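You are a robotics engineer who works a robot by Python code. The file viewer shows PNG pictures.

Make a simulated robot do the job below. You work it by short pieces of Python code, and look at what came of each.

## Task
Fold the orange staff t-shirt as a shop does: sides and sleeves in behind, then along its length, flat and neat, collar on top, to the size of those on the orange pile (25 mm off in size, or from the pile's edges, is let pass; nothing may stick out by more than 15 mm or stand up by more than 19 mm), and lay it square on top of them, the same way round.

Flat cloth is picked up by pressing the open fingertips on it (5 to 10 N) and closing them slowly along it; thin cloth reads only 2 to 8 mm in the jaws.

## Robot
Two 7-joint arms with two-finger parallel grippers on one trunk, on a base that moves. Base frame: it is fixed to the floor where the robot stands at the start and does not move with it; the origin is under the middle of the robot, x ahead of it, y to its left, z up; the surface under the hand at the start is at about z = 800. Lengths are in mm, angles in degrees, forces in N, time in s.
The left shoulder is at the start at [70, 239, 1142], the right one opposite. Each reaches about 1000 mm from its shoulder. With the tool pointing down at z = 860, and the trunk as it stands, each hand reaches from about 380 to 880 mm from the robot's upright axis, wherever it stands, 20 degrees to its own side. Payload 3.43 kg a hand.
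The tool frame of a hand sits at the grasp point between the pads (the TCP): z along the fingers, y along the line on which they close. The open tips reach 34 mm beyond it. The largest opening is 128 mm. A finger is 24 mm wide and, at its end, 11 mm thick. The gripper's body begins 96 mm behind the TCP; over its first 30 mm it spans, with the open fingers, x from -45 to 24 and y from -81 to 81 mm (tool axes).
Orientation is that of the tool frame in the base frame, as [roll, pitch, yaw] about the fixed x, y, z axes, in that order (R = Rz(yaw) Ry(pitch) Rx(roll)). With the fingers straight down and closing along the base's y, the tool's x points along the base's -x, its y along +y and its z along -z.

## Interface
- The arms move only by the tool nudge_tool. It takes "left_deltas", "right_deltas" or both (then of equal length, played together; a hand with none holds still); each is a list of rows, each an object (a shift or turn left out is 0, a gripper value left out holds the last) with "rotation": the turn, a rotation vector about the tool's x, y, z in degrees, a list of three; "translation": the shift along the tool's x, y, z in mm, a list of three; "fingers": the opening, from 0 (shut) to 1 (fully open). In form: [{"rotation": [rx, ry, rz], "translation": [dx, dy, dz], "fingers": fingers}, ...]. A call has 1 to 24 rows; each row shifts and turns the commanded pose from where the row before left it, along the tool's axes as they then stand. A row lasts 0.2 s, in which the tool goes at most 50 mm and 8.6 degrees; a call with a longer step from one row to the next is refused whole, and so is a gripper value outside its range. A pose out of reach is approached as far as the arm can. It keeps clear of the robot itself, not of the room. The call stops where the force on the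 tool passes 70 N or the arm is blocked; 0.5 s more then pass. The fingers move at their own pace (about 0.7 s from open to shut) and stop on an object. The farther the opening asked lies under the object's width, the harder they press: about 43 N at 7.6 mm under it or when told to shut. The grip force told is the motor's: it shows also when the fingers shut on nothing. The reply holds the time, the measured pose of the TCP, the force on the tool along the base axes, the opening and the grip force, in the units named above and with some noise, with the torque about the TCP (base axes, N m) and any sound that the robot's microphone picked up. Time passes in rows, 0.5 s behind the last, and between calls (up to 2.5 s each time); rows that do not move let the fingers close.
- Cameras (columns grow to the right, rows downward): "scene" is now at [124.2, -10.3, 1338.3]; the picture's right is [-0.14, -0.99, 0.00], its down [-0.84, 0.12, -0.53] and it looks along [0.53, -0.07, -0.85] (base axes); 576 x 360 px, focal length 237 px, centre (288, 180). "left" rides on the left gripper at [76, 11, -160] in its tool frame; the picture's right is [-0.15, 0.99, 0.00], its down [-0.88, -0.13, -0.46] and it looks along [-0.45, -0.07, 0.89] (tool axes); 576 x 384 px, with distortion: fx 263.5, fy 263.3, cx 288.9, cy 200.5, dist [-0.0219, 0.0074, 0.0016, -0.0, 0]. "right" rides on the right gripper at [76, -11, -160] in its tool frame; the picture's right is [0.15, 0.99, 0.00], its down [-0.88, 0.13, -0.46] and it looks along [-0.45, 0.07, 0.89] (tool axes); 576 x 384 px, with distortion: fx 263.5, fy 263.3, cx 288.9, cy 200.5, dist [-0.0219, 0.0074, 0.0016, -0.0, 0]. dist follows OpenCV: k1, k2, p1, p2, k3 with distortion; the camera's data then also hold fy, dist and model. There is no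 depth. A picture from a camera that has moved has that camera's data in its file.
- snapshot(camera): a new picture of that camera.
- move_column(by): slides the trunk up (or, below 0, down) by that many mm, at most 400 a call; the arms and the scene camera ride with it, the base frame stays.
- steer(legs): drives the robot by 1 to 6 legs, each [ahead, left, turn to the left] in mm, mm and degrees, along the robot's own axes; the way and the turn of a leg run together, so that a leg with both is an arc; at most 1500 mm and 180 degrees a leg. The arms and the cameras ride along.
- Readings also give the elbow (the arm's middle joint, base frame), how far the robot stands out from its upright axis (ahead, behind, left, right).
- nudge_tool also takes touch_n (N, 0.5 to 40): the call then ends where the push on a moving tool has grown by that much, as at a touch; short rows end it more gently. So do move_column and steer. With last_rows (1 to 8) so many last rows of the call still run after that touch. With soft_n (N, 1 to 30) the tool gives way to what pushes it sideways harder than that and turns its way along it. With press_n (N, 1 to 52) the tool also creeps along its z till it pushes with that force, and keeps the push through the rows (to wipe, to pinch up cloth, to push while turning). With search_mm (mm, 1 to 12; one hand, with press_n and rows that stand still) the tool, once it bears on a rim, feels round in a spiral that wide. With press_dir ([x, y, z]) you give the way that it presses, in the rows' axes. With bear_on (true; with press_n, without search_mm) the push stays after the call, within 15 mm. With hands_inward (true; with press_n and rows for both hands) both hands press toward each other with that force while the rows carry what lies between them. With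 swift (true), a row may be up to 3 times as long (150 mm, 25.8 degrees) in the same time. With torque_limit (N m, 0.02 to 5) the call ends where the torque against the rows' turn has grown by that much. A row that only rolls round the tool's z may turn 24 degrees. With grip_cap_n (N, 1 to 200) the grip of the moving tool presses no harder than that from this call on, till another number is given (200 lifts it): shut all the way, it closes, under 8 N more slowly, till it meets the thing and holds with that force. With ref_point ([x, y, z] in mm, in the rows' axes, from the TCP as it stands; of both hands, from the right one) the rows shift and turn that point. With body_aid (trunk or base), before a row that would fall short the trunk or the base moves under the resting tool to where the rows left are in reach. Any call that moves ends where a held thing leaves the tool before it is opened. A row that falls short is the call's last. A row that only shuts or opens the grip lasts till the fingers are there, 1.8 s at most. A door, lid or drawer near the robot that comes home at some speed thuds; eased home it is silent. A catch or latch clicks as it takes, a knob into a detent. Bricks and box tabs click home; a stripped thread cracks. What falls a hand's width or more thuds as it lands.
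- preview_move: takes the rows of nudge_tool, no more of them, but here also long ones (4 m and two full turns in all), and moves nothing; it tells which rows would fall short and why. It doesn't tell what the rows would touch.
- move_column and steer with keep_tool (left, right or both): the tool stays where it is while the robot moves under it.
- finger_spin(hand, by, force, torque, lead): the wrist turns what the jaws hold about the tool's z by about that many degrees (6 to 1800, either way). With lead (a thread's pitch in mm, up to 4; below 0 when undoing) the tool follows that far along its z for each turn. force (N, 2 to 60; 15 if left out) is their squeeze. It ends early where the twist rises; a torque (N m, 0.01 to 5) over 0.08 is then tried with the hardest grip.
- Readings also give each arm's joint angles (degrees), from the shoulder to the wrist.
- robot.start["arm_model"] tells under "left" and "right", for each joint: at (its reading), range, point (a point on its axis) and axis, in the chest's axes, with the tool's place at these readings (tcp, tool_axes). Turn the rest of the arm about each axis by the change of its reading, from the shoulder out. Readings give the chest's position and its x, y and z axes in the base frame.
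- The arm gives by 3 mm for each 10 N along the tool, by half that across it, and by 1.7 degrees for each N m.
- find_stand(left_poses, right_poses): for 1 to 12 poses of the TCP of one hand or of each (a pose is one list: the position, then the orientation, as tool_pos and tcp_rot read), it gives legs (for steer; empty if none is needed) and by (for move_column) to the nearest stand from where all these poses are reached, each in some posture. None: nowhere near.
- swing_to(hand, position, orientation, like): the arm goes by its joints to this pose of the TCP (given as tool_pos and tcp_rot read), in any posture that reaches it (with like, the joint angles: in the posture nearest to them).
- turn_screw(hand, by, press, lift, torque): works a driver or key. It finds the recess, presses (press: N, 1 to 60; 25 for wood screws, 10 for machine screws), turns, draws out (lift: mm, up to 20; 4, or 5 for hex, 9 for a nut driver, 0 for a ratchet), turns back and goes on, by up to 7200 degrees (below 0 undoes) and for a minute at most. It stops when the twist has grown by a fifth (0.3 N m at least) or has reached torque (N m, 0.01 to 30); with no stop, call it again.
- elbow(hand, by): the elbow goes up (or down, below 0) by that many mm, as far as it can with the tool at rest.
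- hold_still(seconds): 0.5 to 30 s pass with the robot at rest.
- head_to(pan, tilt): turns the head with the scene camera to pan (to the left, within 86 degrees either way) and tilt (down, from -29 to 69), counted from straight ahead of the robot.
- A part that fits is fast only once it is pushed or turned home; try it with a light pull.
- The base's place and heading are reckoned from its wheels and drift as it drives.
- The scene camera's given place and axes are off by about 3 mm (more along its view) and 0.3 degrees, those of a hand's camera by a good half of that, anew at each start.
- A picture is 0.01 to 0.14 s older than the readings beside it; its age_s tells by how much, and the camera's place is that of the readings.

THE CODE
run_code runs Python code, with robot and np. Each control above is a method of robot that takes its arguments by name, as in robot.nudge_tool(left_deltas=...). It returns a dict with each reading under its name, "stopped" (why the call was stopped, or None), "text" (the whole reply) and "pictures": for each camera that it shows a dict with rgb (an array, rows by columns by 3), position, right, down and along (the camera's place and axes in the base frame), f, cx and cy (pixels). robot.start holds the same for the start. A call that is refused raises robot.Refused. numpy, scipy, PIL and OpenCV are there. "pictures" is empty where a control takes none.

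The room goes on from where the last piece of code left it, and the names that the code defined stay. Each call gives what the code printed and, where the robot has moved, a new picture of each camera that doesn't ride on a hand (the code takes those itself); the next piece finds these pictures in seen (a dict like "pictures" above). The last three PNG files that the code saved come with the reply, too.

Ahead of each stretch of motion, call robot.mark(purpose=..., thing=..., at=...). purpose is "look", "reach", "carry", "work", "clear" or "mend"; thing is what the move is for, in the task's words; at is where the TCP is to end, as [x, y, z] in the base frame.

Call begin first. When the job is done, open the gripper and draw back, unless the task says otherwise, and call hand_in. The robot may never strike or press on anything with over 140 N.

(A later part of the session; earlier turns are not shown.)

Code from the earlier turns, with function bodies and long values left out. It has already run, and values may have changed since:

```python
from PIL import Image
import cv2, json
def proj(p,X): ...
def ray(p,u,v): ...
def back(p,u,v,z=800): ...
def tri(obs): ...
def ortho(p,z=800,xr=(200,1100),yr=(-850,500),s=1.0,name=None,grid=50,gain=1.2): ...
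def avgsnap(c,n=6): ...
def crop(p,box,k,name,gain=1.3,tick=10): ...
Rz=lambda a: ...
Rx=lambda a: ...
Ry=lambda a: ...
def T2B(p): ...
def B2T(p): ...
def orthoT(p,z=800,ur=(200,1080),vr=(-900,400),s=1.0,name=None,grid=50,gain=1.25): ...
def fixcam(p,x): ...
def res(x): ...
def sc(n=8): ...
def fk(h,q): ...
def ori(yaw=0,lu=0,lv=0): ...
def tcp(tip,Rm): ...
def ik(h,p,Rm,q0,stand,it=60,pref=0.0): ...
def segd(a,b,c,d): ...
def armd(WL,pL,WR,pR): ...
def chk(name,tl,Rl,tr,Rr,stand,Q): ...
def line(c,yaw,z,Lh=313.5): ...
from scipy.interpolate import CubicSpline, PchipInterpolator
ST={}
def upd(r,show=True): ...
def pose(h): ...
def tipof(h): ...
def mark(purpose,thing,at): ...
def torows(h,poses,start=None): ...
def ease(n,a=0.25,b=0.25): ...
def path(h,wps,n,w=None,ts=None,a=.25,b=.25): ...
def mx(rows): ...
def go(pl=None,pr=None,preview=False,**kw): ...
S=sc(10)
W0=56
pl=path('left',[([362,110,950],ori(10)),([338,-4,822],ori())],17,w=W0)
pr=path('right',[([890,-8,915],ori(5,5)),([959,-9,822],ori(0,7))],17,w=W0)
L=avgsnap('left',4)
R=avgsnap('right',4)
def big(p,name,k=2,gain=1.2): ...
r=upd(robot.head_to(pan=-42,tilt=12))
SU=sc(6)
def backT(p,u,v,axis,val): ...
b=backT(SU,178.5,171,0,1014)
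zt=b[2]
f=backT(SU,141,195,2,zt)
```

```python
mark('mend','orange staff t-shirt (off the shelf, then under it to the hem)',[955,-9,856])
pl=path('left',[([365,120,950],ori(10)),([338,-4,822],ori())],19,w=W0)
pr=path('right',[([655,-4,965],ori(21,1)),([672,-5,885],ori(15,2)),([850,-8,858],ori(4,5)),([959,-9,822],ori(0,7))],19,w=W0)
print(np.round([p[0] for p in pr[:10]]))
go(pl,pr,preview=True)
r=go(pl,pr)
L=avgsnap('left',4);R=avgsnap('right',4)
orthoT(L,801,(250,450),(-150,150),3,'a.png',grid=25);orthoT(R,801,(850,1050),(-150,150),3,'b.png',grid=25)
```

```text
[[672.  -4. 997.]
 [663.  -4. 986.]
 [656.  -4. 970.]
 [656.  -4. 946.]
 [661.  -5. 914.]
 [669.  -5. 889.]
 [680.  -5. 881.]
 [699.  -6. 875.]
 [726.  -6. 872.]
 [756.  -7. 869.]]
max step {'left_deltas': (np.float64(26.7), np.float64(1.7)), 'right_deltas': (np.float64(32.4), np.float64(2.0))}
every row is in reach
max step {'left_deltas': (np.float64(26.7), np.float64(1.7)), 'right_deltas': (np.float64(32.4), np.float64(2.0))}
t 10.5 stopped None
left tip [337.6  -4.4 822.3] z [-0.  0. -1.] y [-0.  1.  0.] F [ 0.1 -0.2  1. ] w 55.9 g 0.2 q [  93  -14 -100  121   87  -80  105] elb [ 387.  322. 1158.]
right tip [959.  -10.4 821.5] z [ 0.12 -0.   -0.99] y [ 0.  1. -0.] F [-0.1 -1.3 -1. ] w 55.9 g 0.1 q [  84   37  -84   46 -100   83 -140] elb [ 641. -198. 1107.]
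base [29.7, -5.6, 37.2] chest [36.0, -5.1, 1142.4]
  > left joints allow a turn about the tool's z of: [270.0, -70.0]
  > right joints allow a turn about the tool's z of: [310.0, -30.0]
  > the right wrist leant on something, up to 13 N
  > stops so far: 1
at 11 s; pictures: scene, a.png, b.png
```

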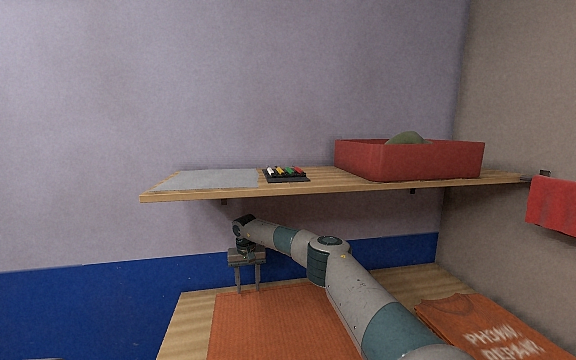

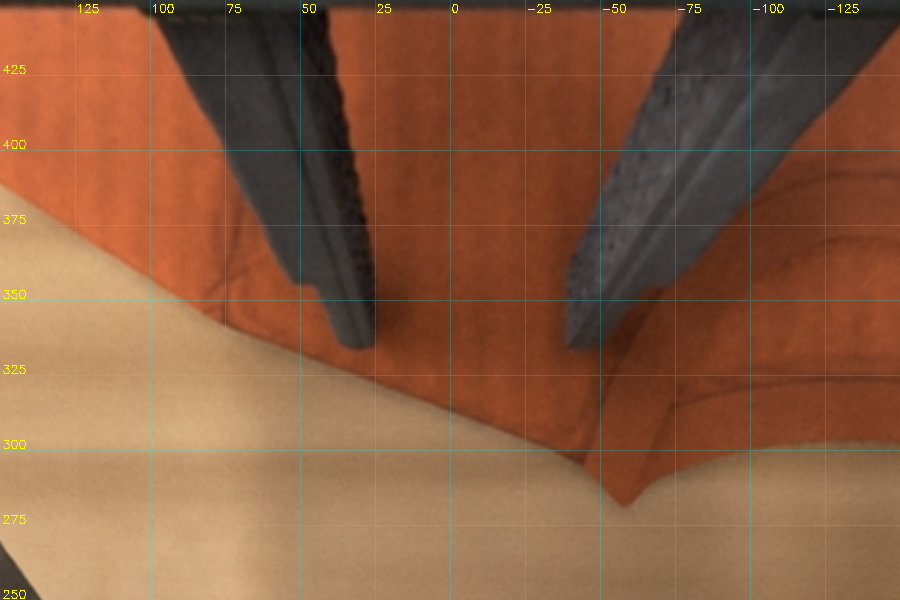

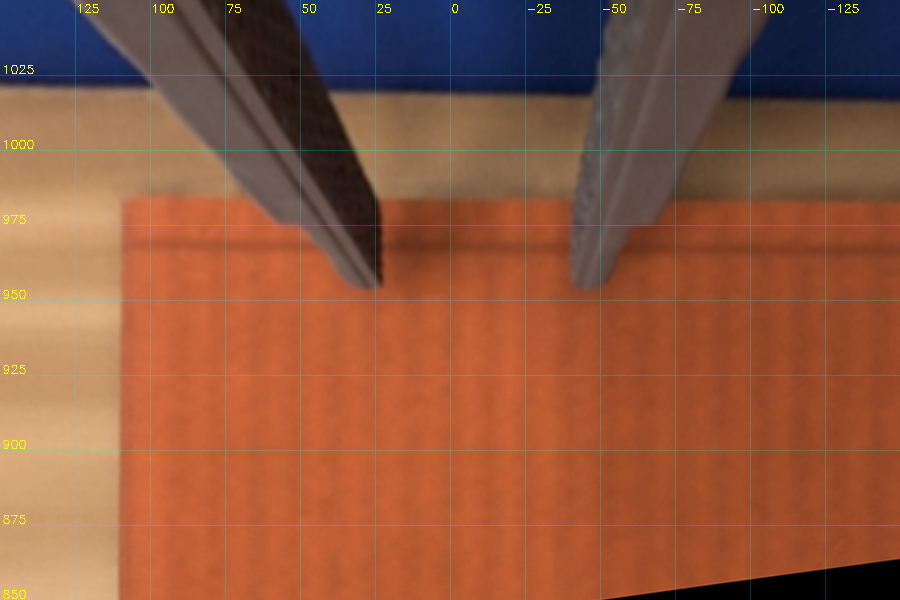

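```python
SU2=sc(8)
mark('look','towel rail over the orange pile',[955,-9,856])
r=upd(robot.head_to(pan=-86,tilt=25))
SR=sc(10);big(SR,'a.png')
crop(SU2,(390,250,576,360),6,'b.png')
print({k:np.round(B2T(v),2) for k,v in SR.items() if k in('position','along')})
for z in (0,400,800): print(z,np.round(B2T(back(S,85,268,z))),np.round(B2T(back(S,0,245,z))))
```

```text
t 12.0 stopped None
left tip [337.6  -4.3 822.3] z [-0.  0. -1.] y [-0.  1.  0.] F [-0.1  0.   0.2] w 55.9 g 0.0 q [  93  -14 -100  121   87  -80  105] elb [ 387.  322. 1158.]
right tip [958.9 -10.3 821.5] z [ 0.12 -0.   -0.99] y [ 0.  1. -0.] F [ 0.3 -1.  -1.2] w 55.9 g 0.1 q [  84   37  -84   46 -100   83 -140] elb [ 641. -197. 1107.]
base [29.7, -5.6, 37.2] chest [36.1, -5.0, 1142.4]
  > stops so far: 1
{'position': array([ 129.  ,  -60.75, 1386.44]), 'along': array([ 0.51, -0.74, -0.43])}
0 [ -22. 1160.    0.] [-113. 1707.    0.]
400 [ 27. 826. 400.] [ -37. 1209.  400.]
800 [ 77. 492. 800.] [ 40. 712. 800.]
at 12 s; pictures: scene, a.png, b.png
```

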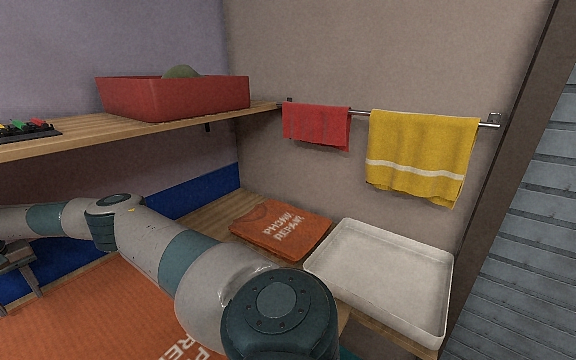

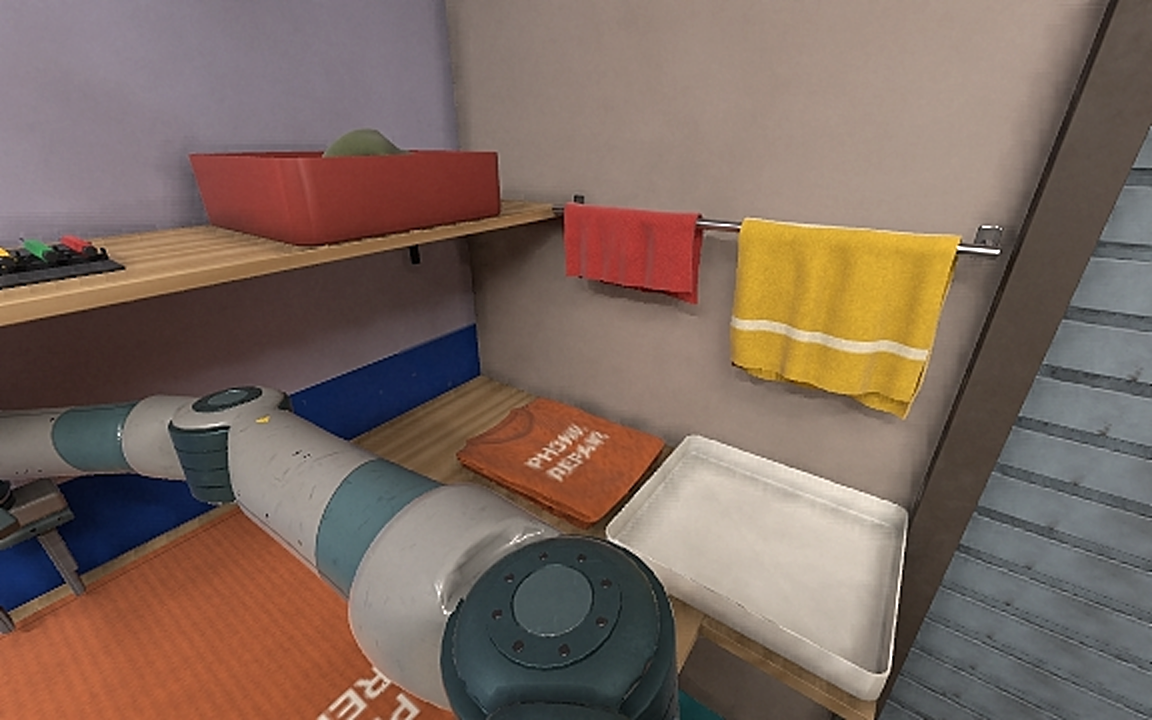

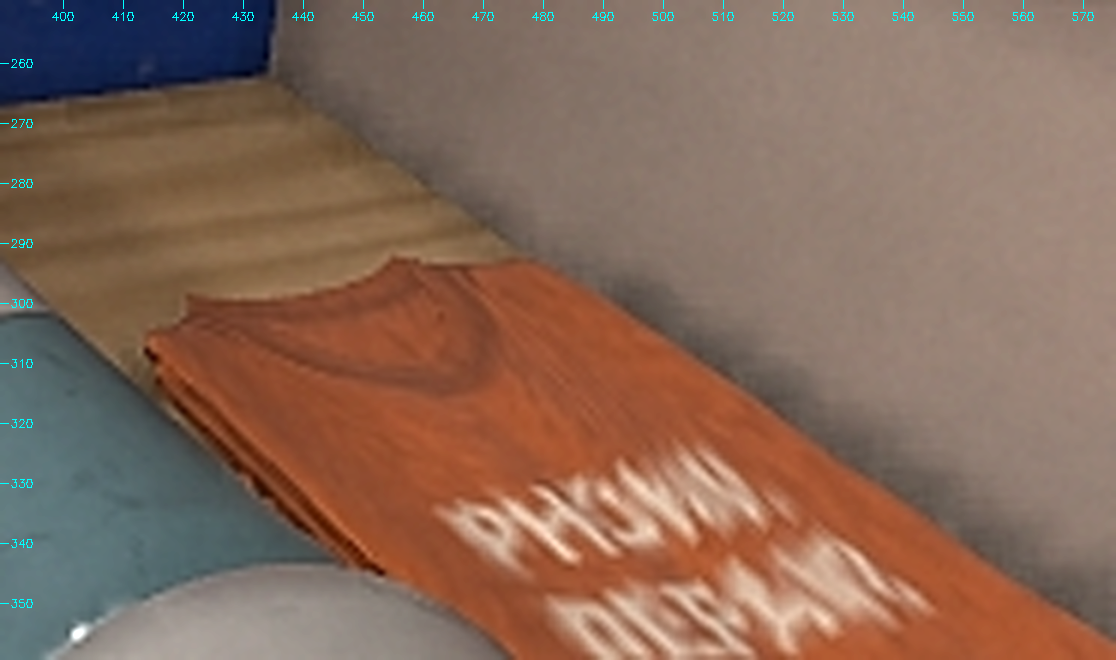

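```python
crop(SR,(215,180,350,275),8,'a.png');crop(SR,(260,85,520,220),4,'b.png')
orthoT(SR,838,(380,850),(-900,-480),2,'c.png')
print('corner',np.round(B2T(back(SR,241,188,800))))
for v in (-850,-880): print('mounts',np.round(backT(SR,289.5,100.5,1,v)),np.round(backT(SR,495,118.5,1,v)))
for v in (-790,-810): print(v,'rail ends',np.round(backT(SR,277,104,1,v)),np.round(backT(SR,500,126,1,v)),'red',[np.round(backT(SR,*a,1,v)) for a in[(283,137),(348,151)]],'yellow',[np.round(backT(SR,*a,1,v)) for a in[(366,181),(453,208)]])
print('tray',[np.round(B2T(back(SR,*a,847))) for a in[(345,218),(304,264),(441,338),(453,254)]])
print('shelf',[np.round(backT(SR,*a,2,1252)) for a in[(0,163),(140,134),(270,111)]])
```

```text
corner [ 987. -855.  800.]
mounts [ 668. -850. 1275.] [  45. -850. 1274.]
mounts [ 688. -880. 1270.] [  42. -880. 1270.]
-790 rail ends [ 683. -790. 1267.] [  38. -790. 1267.] red [array([ 656., -790., 1146.]), array([ 392., -790., 1140.])] yellow [array([ 319., -790., 1050.]), array([  71., -790., 1034.])]
-810 rail ends [ 698. -810. 1264.] [  35. -810. 1264.] red [array([ 671., -810., 1140.]), array([ 399., -810., 1133.])] yellow [array([ 324., -810., 1041.]), array([  69., -810., 1024.])]
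tray [array([ 390., -840.,  847.]), array([ 397., -536.,  847.]), array([  34., -522.,  847.]), array([  26., -847.,  847.])]
shelf [array([ 695.,  -89., 1252.]), array([ 703., -304., 1252.]), array([ 663., -723., 1252.])]
at 12 s; pictures: a.png, b.png, c.png
```

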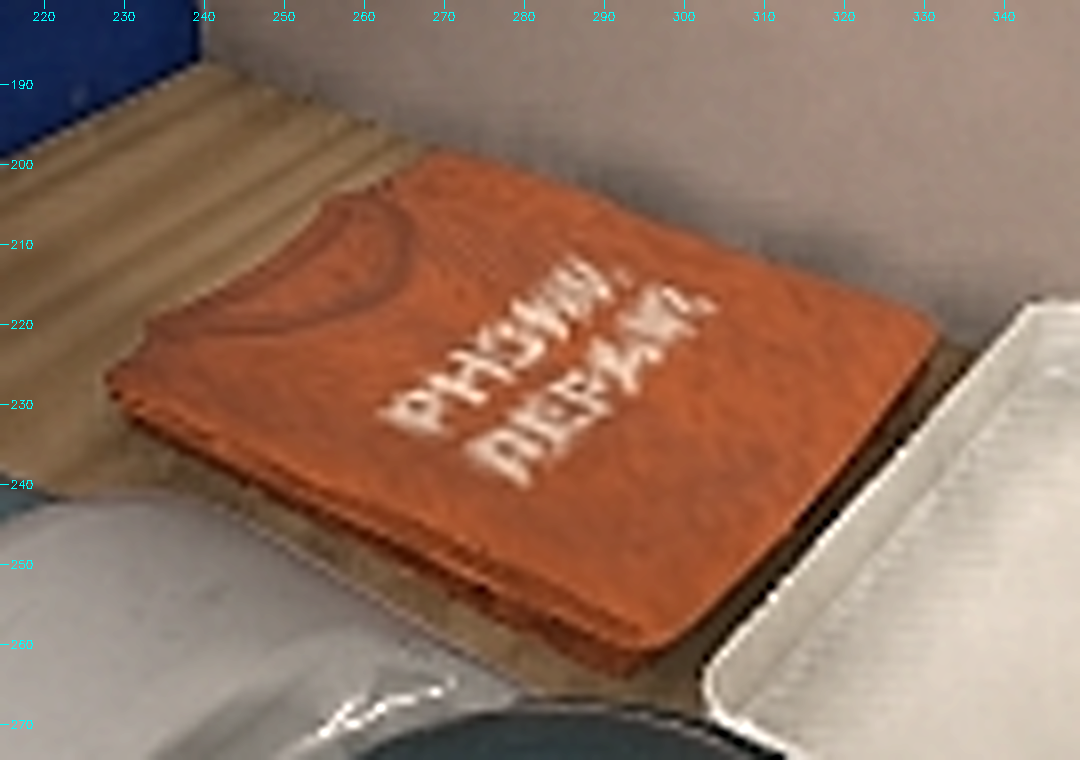

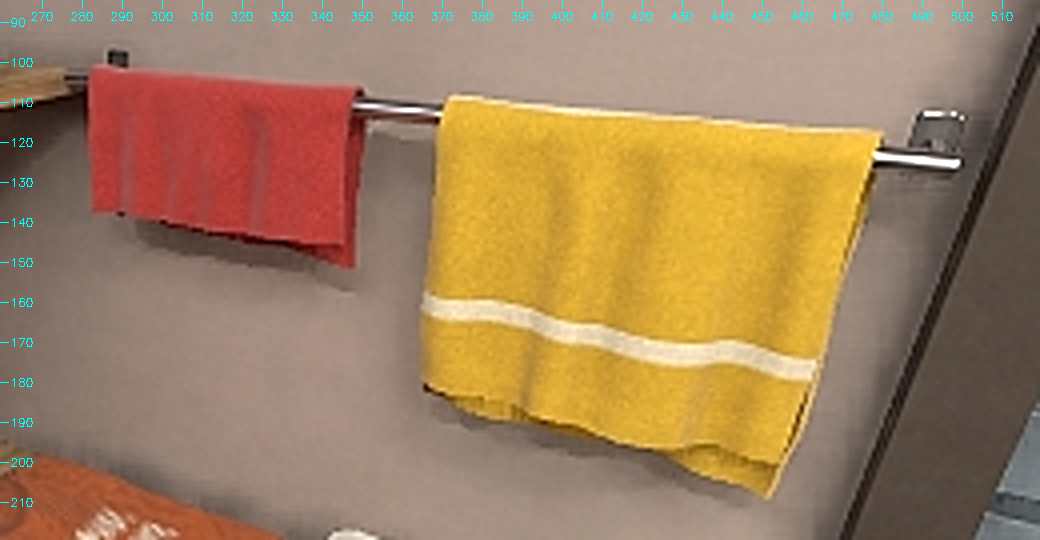

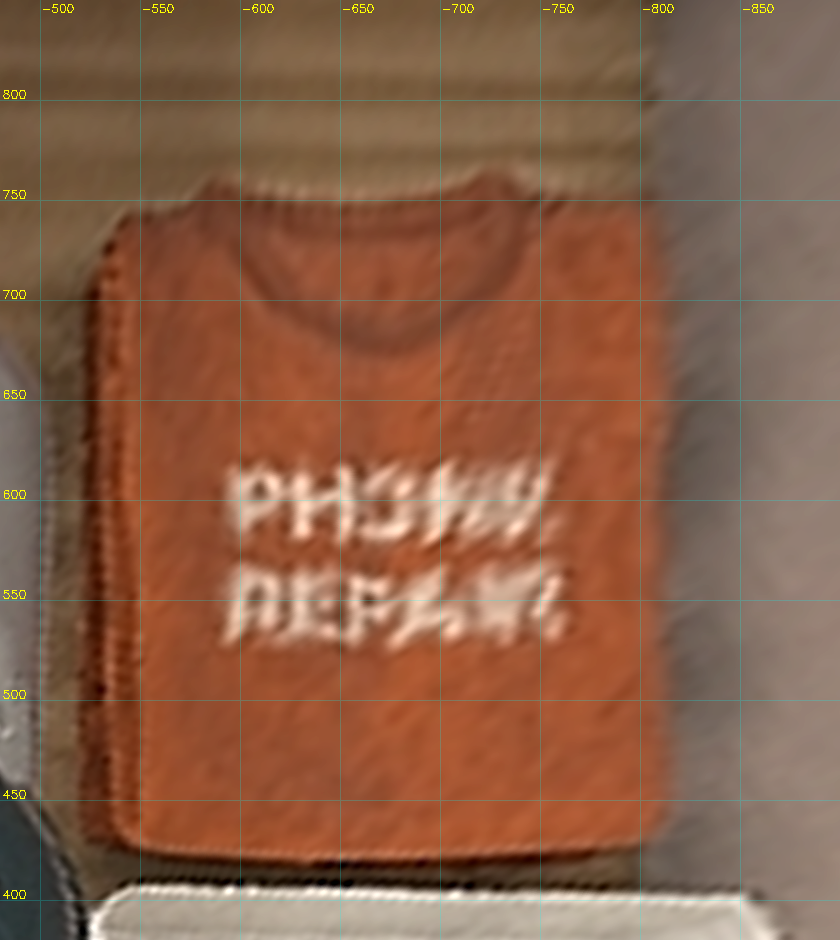

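```python
mark('reach','orange staff t-shirt',[338,-4,835])
r=upd(robot.head_to(pan=-20,tilt=52),False)
pl=path('left',[([338,-3,806],ori())],4,w=W0);pr=path('right',[([961,-7,807],ori(0,7))],4,w=W0)
pl+= [pl[-1]]*5;pr+=[pr[-1]]*5
r=go(pl,pr,press_n=7)
```

```text
max step {'left_deltas': (np.float64(5.0), np.float64(0.1)), 'right_deltas': (np.float64(4.6), np.float64(0.1))}
t 15.9 stopped None
left tip [337.5  -3.4 802.2] z [-0. -0. -1.] y [-0.  1. -0.] F [-2.1  0.9  5.8] w 55.9 g 0.0 q [  91  -14 -102  121   84  -78  105] elb [ 387.  324. 1143.]
right tip [961.2  -7.4 802.9] z [ 0.12  0.   -0.99] y [0. 1. 0.] F [-1.5 -3.4  7.7] w 55.9 g 0.3 q [  82   36  -84   43 -100   81 -142] elb [ 640. -189. 1097.]
base [29.7, -5.6, 37.2] chest [33.9, -5.3, 1142.4]
  > left joints allow a turn about the tool's z of: [270.0, -70.0]
  > right joints allow a turn about the tool's z of: [320.0, -30.0]
  > stops so far: 1
at 16 s; pictures: scene
```

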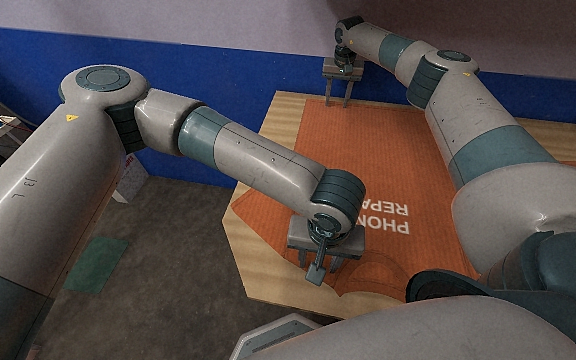

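```python
def closerows(w0,n,extra=2): return [{'fingers':float(max(0,w0*(1-(i+1)/n))/128)} for i in range(n)]+[{'fingers':0.0}]*extra
mark('reach','orange staff t-shirt',[338,-3,836])
r=upd(robot.nudge_tool(left_deltas=closerows(W0,10),right_deltas=closerows(W0,10),press_n=7))
L=avgsnap('left',4);R=avgsnap('right',4);big(L,'a.png');big(R,'b.png')
```

```text
t 25.1 stopped None
left tip [337.7  -3.5 802.2] z [ 0.01 -0.01 -1.  ] y [-0.    1.   -0.01] F [-0.3 -0.1  8. ] w 3.3 g 43.5 q [  91  -14 -102  121   84  -78  105] elb [ 386.  325. 1143.]
right tip [961.9  -6.8 803. ] z [ 0.13  0.01 -0.99] y [0.   1.   0.01] F [ 0.3 -1.   7.1] w 6.3 g 6.0 q [  82   36  -84   44 -100   81 -142] elb [ 640. -190. 1097.]
base [29.7, -5.6, 37.2] chest [34.7, -5.1, 1142.5]
  > left joints allow a turn about the tool's z of: [270.0, -70.0]
  > right joints allow a turn about the tool's z of: [320.0, -30.0]
  > stops so far: 1
at 25 s; pictures: scene, a.png, b.png
```

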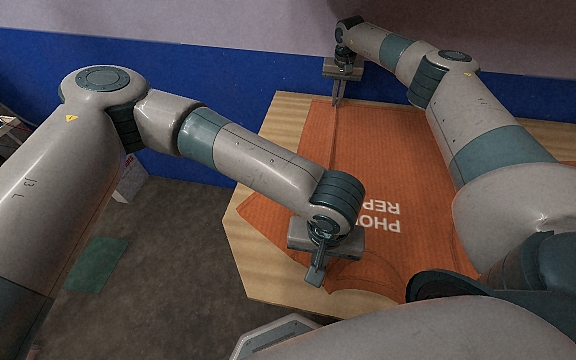

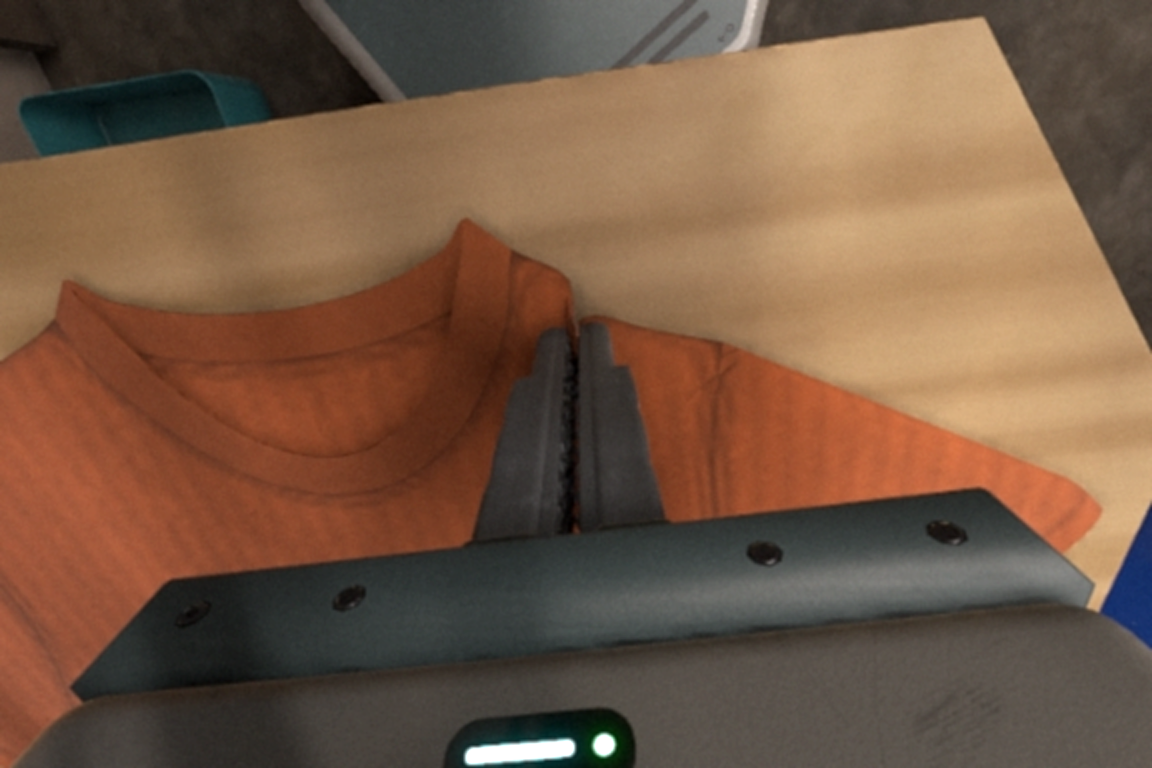

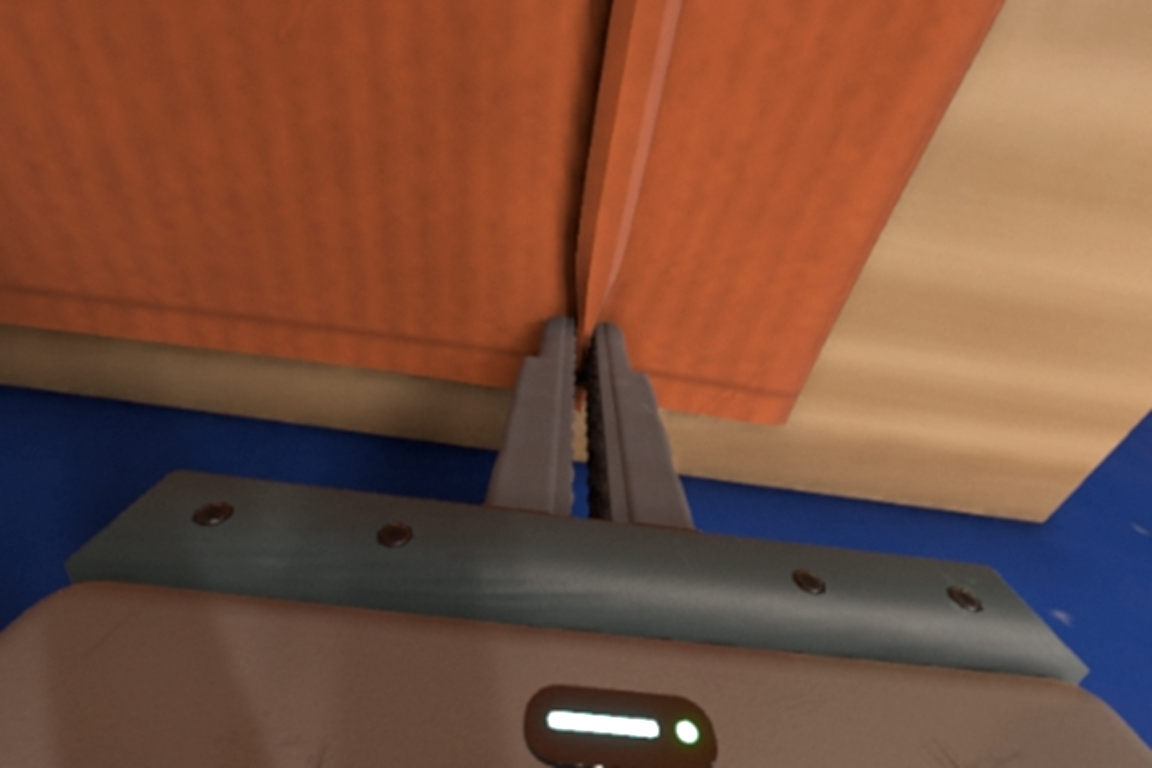

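```python
S=sc(6);L=avgsnap('left',4);R=avgsnap('right',4);big(R,'c.png')
orthoT(S,801,(230,1050),(-560,300),1.2,'a.png');orthoT(R,801,(780,1050),(-200,150),3,'b.png',grid=25)
r=robot.snapshot(camera='right');print(r['text'][:600])
```

```text
taken
at 25 s; pictures: c.png, a.png, b.png
```

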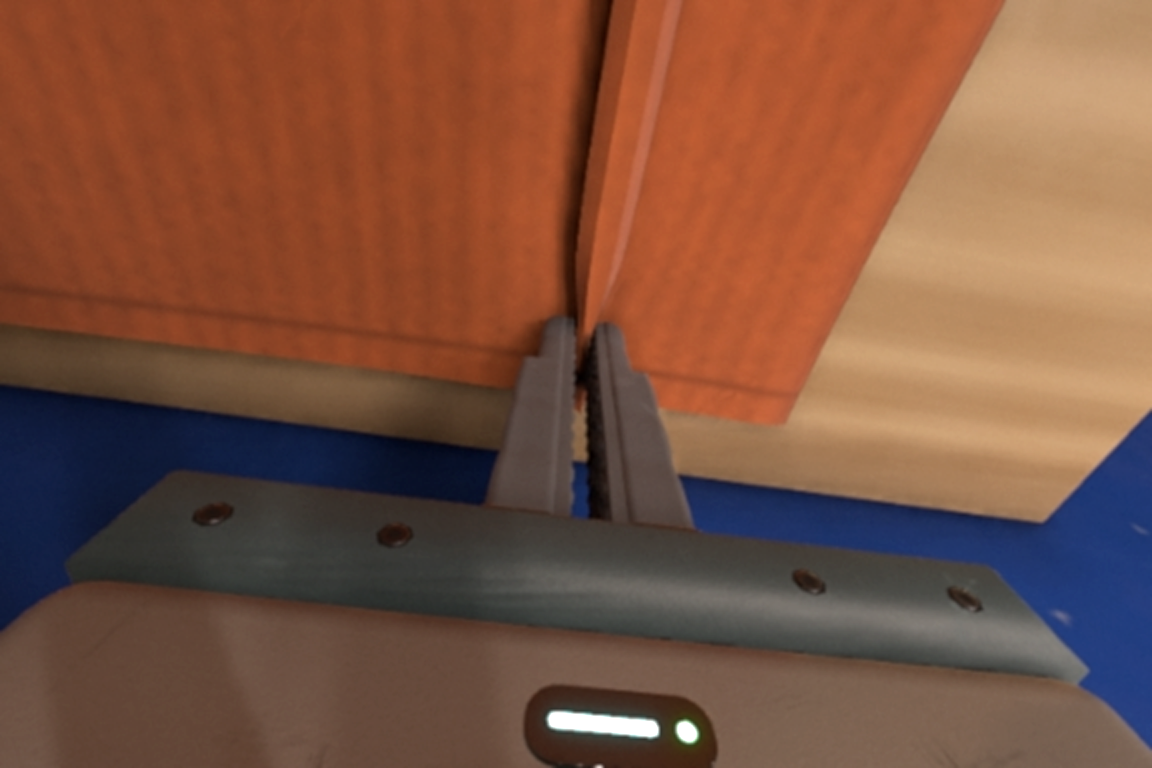

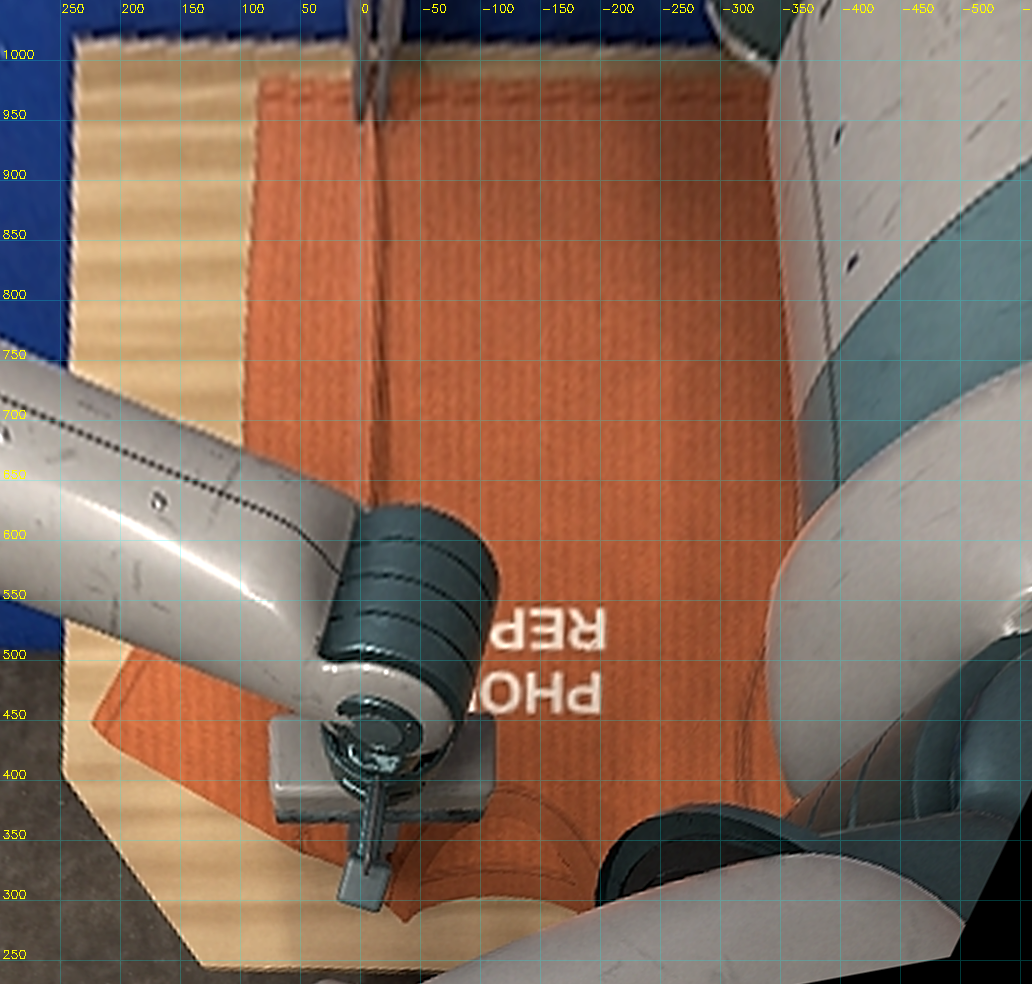

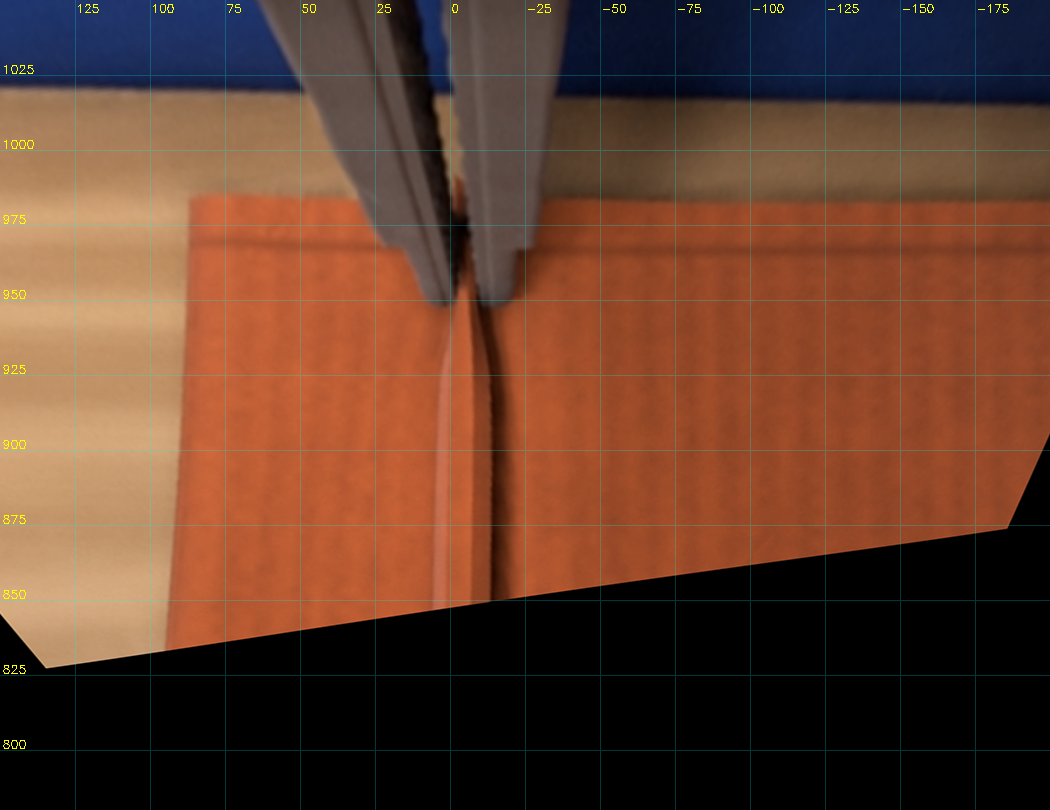

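```python
N0,F0=tipof('left'),tipof('right');D=np.linalg.norm(F0-N0);print(D)
mark('work','orange staff t-shirt',[955,-7,885])
pl=[(N0,pose('left')[1],0)]+path('left',[([337,0,852],ori())],4,w=0,b=.3)
pr=[(F0,pose('right')[1],0)]+path('right',[([961.5,-7,852],ori(0,7))],4,w=0,b=.3)
r=go(pl,pr)
L=avgsnap('left',2);R=avgsnap('right',2);big(L,'a.png',1.5);big(R,'b.png',1.5)
```

```text
624.2564536698618
max step {'left_deltas': (np.float64(15.5), np.float64(0.2)), 'right_deltas': (np.float64(15.2), np.float64(0.1))}
t 26.7 stopped None
left tip [3.379e+02 1.000e-01 8.496e+02] z [-0.01  0.01 -1.  ] y [0.01 1.   0.01] F [ 0.2 -0.8  0. ] w 3.3 g 43.1 q [ 95 -14 -97 122  90 -81 104] elb [ 385.  328. 1175.]
right tip [961.5  -7.5 847.7] z [ 0.12 -0.   -0.99] y [ 0.  1. -0.] F [-0.8 -1.3 -1.8] w 3.3 g 43.0 q [  86   37  -84   46 -100   85 -141] elb [ 641. -194. 1121.]
base [29.7, -5.6, 37.2] chest [36.1, -5.1, 1142.4]
  > left joints allow a turn about the tool's z of: [270.0, -70.0]
  > right joints allow a turn about the tool's z of: [310.0, -30.0]
  > stops so far: 1
at 27 s; pictures: scene, a.png, b.png
```

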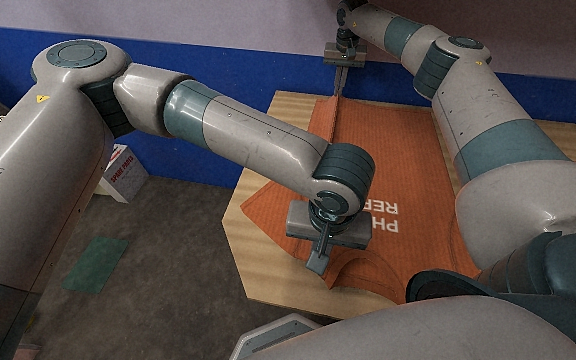

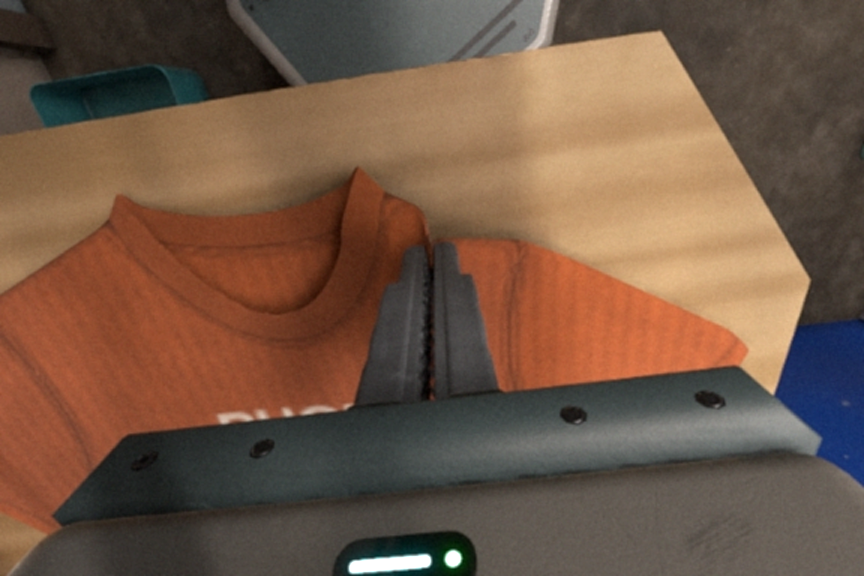

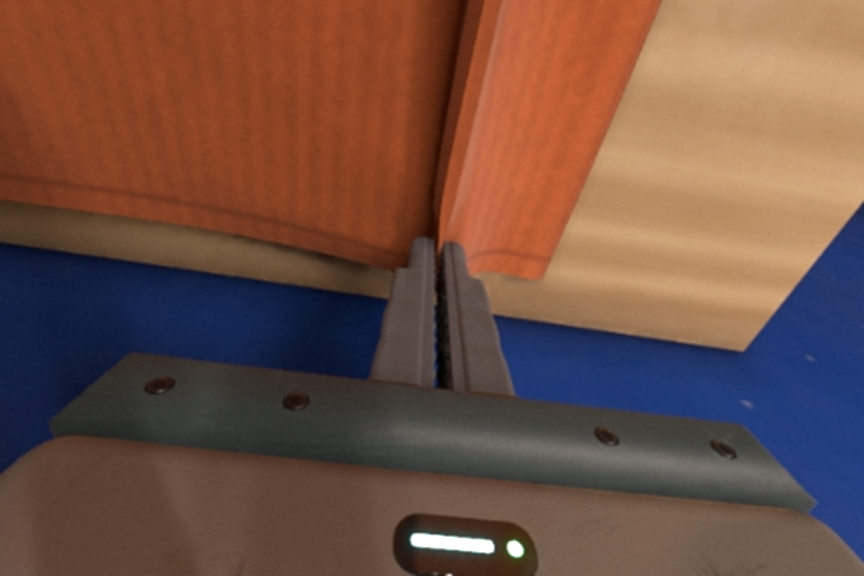

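```python
import os;print(os.listdir('.'))
def ladder(n,keys,a=.2,b=.25):
    "keys: rows of (psi, Fu, Fv, zF, zN, tiltR)"
    K=np.array(keys,float);N=np.stack([K[:,1]-D*np.cos(np.radians(K[:,0])),K[:,2]-D*np.sin(np.radians(K[:,0])),K[:,4]],1)
    d=np.maximum(np.linalg.norm(np.diff(K[:,1:4],axis=0),axis=1),np.linalg.norm(np.diff(N,axis=0),axis=1));ts=np.r_[0,np.cumsum(d)]/d.sum()
    V=PchipInterpolator(ts,K)(np.clip(ease(n,a,b),0,1));pl=[];pr=[]
    for ps,fu,fv,zf,zn,tl in V:
        Dh=np.sqrt(D*D-(zf-zn)**2);sl=np.degrees(np.arcsin((zf-zn)/D))
        F=np.array([fu,fv,zf]);Nn=np.array([fu-Dh*np.cos(np.radians(ps)),fv-Dh*np.sin(np.radians(ps)),zn])
        pl.append((Nn,Rz(ps)@ori(0,sl),0));pr.append((F,Rz(ps)@ori(0,tl+sl),0))
    return pl,pr
D=624.2
pl,pr=ladder(22,[(-.7,961.5,-7.5,848,850,7),(-5,955,-8,885,895,7),(-15,925,-12,900,930,7),(-30,825,-25,905,945,7),(-45,680,-42,905,950,7),(-54,590,-55,925,950,7)])
go(pl,pr,preview=True)
Q=(ST['left_joint angles'],ST['right_joint angles']);st1=(29,-9,30.7,1142)
for i in range(3,22,3): Q=chk(str(i),pl[i][0],pl[i][1],pr[i][0],pr[i][1],st1,Q)
S=sc(4);big(S,'a.png')
```

```text
['now.json', '.link', 'o_scene.png', '.new', 'a.png', '.mark', 'o_left.png', 'c.png', 's0_right.png', '.shown', 's0_scene.png', 'printed.txt', 'pics', 'o_right.png', 'b.png', 's0_left.png']
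max step {'left_deltas': (np.float64(30.8), np.float64(3.2)), 'right_deltas': (np.float64(31.7), np.float64(3.2))}
every row is in reach
3 L [ 99  -5 -92 126  97 -82  94] 0 elb [ 362  387 1212] | R [  89   36  -85   43  -98   88 -136] 0 elb [ 641 -186 1142] d 234
6 L [102   8 -91 131 103 -84  77] 0 elb [ 312  471 1234] | R [  91   39  -87   51  -96   91 -124] 0 elb [ 640 -210 1150] d 323
9 L [103  22 -91 136 105 -86  59] 0 elb [ 241  549 1238] | R [  92   46  -88   68  -93   92 -104] 0 elb [ 633 -261 1154] d 414
12 L [105  36 -92 139 105 -89  38] 0 elb [ 155  608 1235] | R [ 93  53 -90  88 -91  93 -82] 0 elb [ 619 -312 1159] d 479
15 L [106  49 -93 140 105 -91  18] 0 elb [  66  643 1226] | R [ 95  59 -92 107 -89  93 -59] 0 elb [ 603 -353 1163] d 479
18 L [107  58 -95 139 103 -93   0] 0 elb [  -2  656 1214] | R [ 98  62 -93 123 -87  94 -38] 0 elb [ 593 -373 1173] d 479
21 L [107  62 -96 138 103 -93  -9] 0 elb [ -30  658 1209] | R [101  62 -95 129 -85  95 -28] 0 elb [ 591 -375 1185] d 479
at 27 s; pictures: scene, a.png
```

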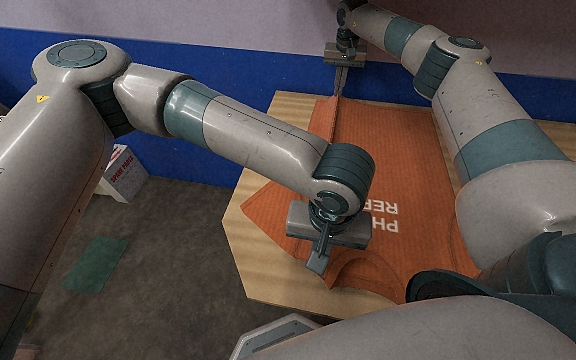

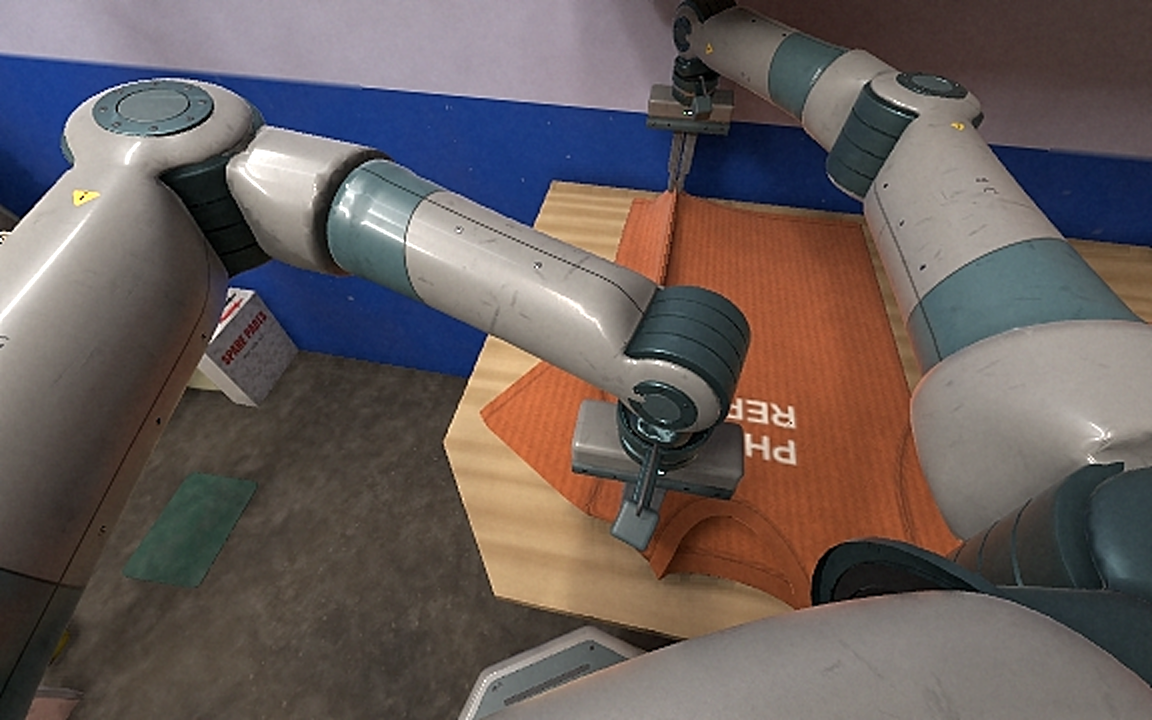

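```python
mark('work','orange staff t-shirt',[588,-52,959])
r=go(pl,pr)
print(np.linalg.norm(tipof('left')-tipof('right')))
L=avgsnap('left',2);R=avgsnap('right',2);big(L,'a.png',1.5);big(R,'b.png',1.5)
```

```text
max step {'left_deltas': (np.float64(30.8), np.float64(3.2)), 'right_deltas': (np.float64(31.7), np.float64(3.2))}
t 32.7 stopped None
left tip [220.2 449.7 948.7] z [-0.02  0.03 -1.  ] y [ 0.8   0.59 -0.  ] F [-1.   0.2  0.5] w 3.3 g 41.8 q [ 96  63 -82 139 102 -99  -7] elb [ -27.  660. 1173.]
right tip [590.3 -55.  925.3] z [ 0.05 -0.07 -1.  ] y [0.81 0.59 0.  ] F [ 0.3 -2.  -3.9] w 3.3 g 43.1 q [ 89  62 -79 130 -86 102 -27] elb [ 596. -373. 1144.]
base [29.7, -5.6, 37.2] chest [33.6, -3.9, 1142.8]
  > left joints allow a turn about the tool's z of: [160.0, -180.0]
  > right joints allow a turn about the tool's z of: [200.0, -140.0]
  > stops so far: 1
626.3197226646629
at 33 s; pictures: scene, a.png, b.png
```

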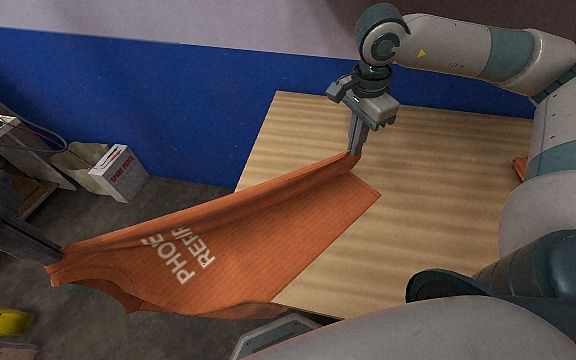

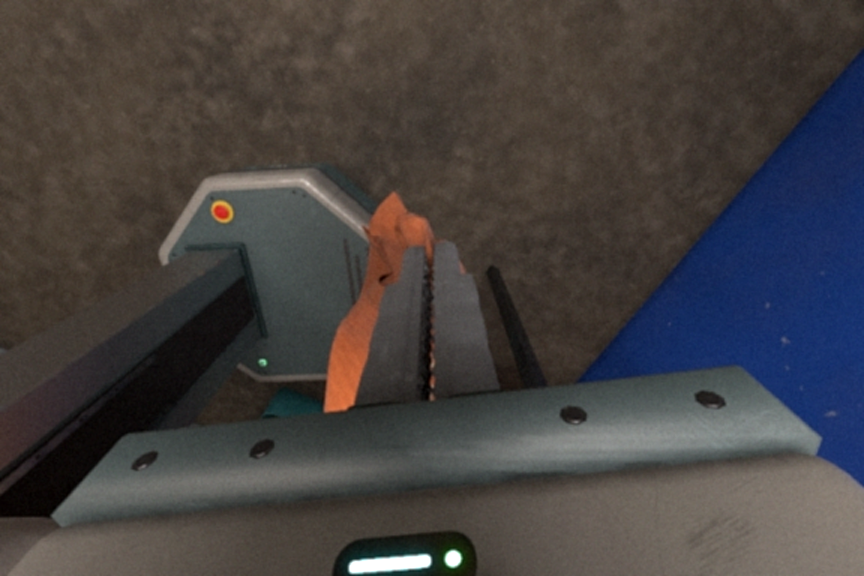

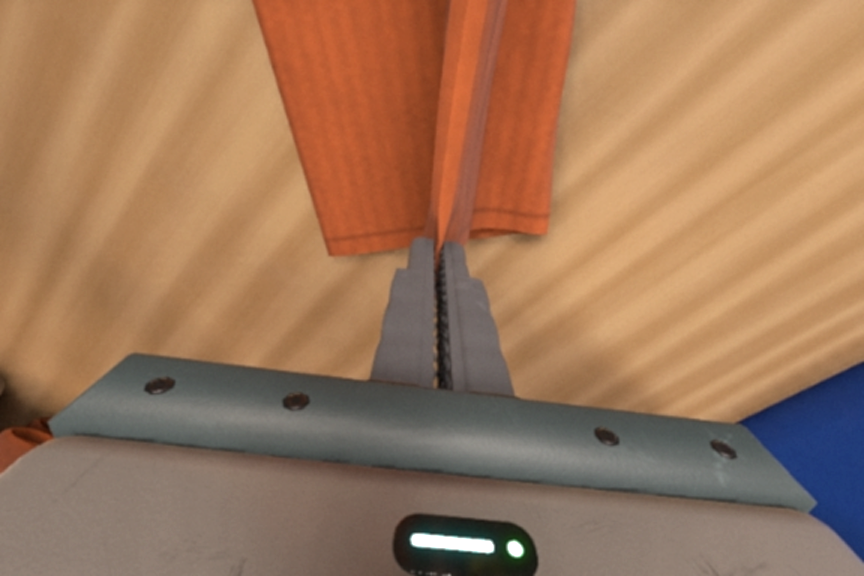

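```python
Q=(ST['left_joint angles'],ST['right_joint angles']);QN=Q
def oL(t,y=-90): return ori(y,t)
for st in [(30,-90,0,1422),(0,-90,0,1422)]:
    print(st);Q=QN
    for u,h,t in [(613,520,10),(490,380,0),(370,250,-15),(460,130,-25),(615,10,-25)]:
        Q=chk(f'{u},{h}',[u,160,800+h],ori(-90,t),[u,-464,800+h],ori(-90,t+0),st,Q)
    QU=Q
for st in [(30,-90,0,1422),(30,-90,0,1250)]:
    Q=chk('mid',[410,-136,806],ori(0,15),[592,-136,806],ori(0,8),st,QU)
    QM=Q
    Q=chk('midup',[410,-100,1170],ori(0,15),[592,-100,1170],ori(0,8),st,Q)
def op(t,lean): return ori(-90,t)@Ry(lean)
print(op(0,20)[:,2],op(85,25)[:,2])
```

```text
(30, -90, 0, 1422)
613,520 L [104  48 -83 111  96 -98 -26] 0 elb [ 402  444 1504] | R [100  60 -78 107 -86 102 -43] 0 elb [ 336 -684 1474] d 479
490,380 L [ 95  54 -91 130  94 -90 -14] 0 elb [ 376  478 1445] | R [ 90  71 -86 126 -87  94 -35] 0 elb [ 273 -722 1427] d 479
370,250 L [  80   55 -100  136   88  -84  -10] 0 elb [ 365  484 1370] | R [ 77  74 -96 132 -92  86 -32] 0 elb [ 246 -731 1385] d 479
460,130 L [  71   44 -103  102   92  -81  -32] 0 elb [ 410  424 1308] | R [  69   56 -100   99  -89   83  -47] 0 elb [ 347 -666 1322] d 479
615,10 L [  63   21 -100   47   96  -81  -64] 0 elb [ 464  274 1231] | R [ 62  28 -98  40 -85  82 -78] 0 elb [ 445 -502 1235] d 479
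(0, -90, 0, 1422)
613,520 L [104  45 -84 105  95 -98 -30] 0 elb [ 383  433 1504] | R [100  57 -79 101 -88 101 -46] 0 elb [ 323 -672 1475] d 479
490,380 L [ 94  53 -91 125  94 -91 -18] 0 elb [ 356  470 1445] | R [ 90  68 -86 121 -88  94 -37] 0 elb [ 262 -713 1428] d 479
370,250 L [  81   54 -100  131   89  -84  -13] 0 elb [ 343  478 1373] | R [ 78  71 -96 127 -91  87 -34] 0 elb [ 236 -723 1384] d 479
460,130 L [  71   42 -102   97   94  -82  -36] 0 elb [ 391  411 1308] | R [ 70  53 -99  93 -87  85 -50] 0 elb [ 334 -652 1321] d 479
615,10 L [ 63  14 -99  31  97 -83 -73] 0 elb [ 444  225 1225] | R [ 61  17 -97  15 -83  85 -92] 0 elb [ 437 -422 1220] d 479
mid L [ 41  11 -99 106  25 -91 100] 0 elb [ 380  198 1100] | R [  65   16 -110   87 -124   62  -95] 0 elb [ 477 -421 1238] d 185
midup L [  81    8  -81  138   78 -111  126] 0 elb [ 525  175 1365] | R [ 95  19 -94 108 -94  86 -91] 0 elb [ 515 -435 1458] d 180
mid L [  61    8  -98  126   46 -105  115] 0 elb [ 472  174 1037] | R [  78   22 -103  105 -113   76  -92] 0 elb [ 500 -457 1163] d 185
midup L [ 103    8  -67  130  104 -108  124] 0 elb [ 514  182 1362] | R [109  18 -86 101 -78  95 -96] 0 elb [ 493 -429 1392] d 185
[-7.59437276e-17  3.42020143e-01 -9.39692621e-01] [ 0.90285901  0.42261826 -0.07898993]
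at 33 s; pictures: none, as the robot has not moved
```

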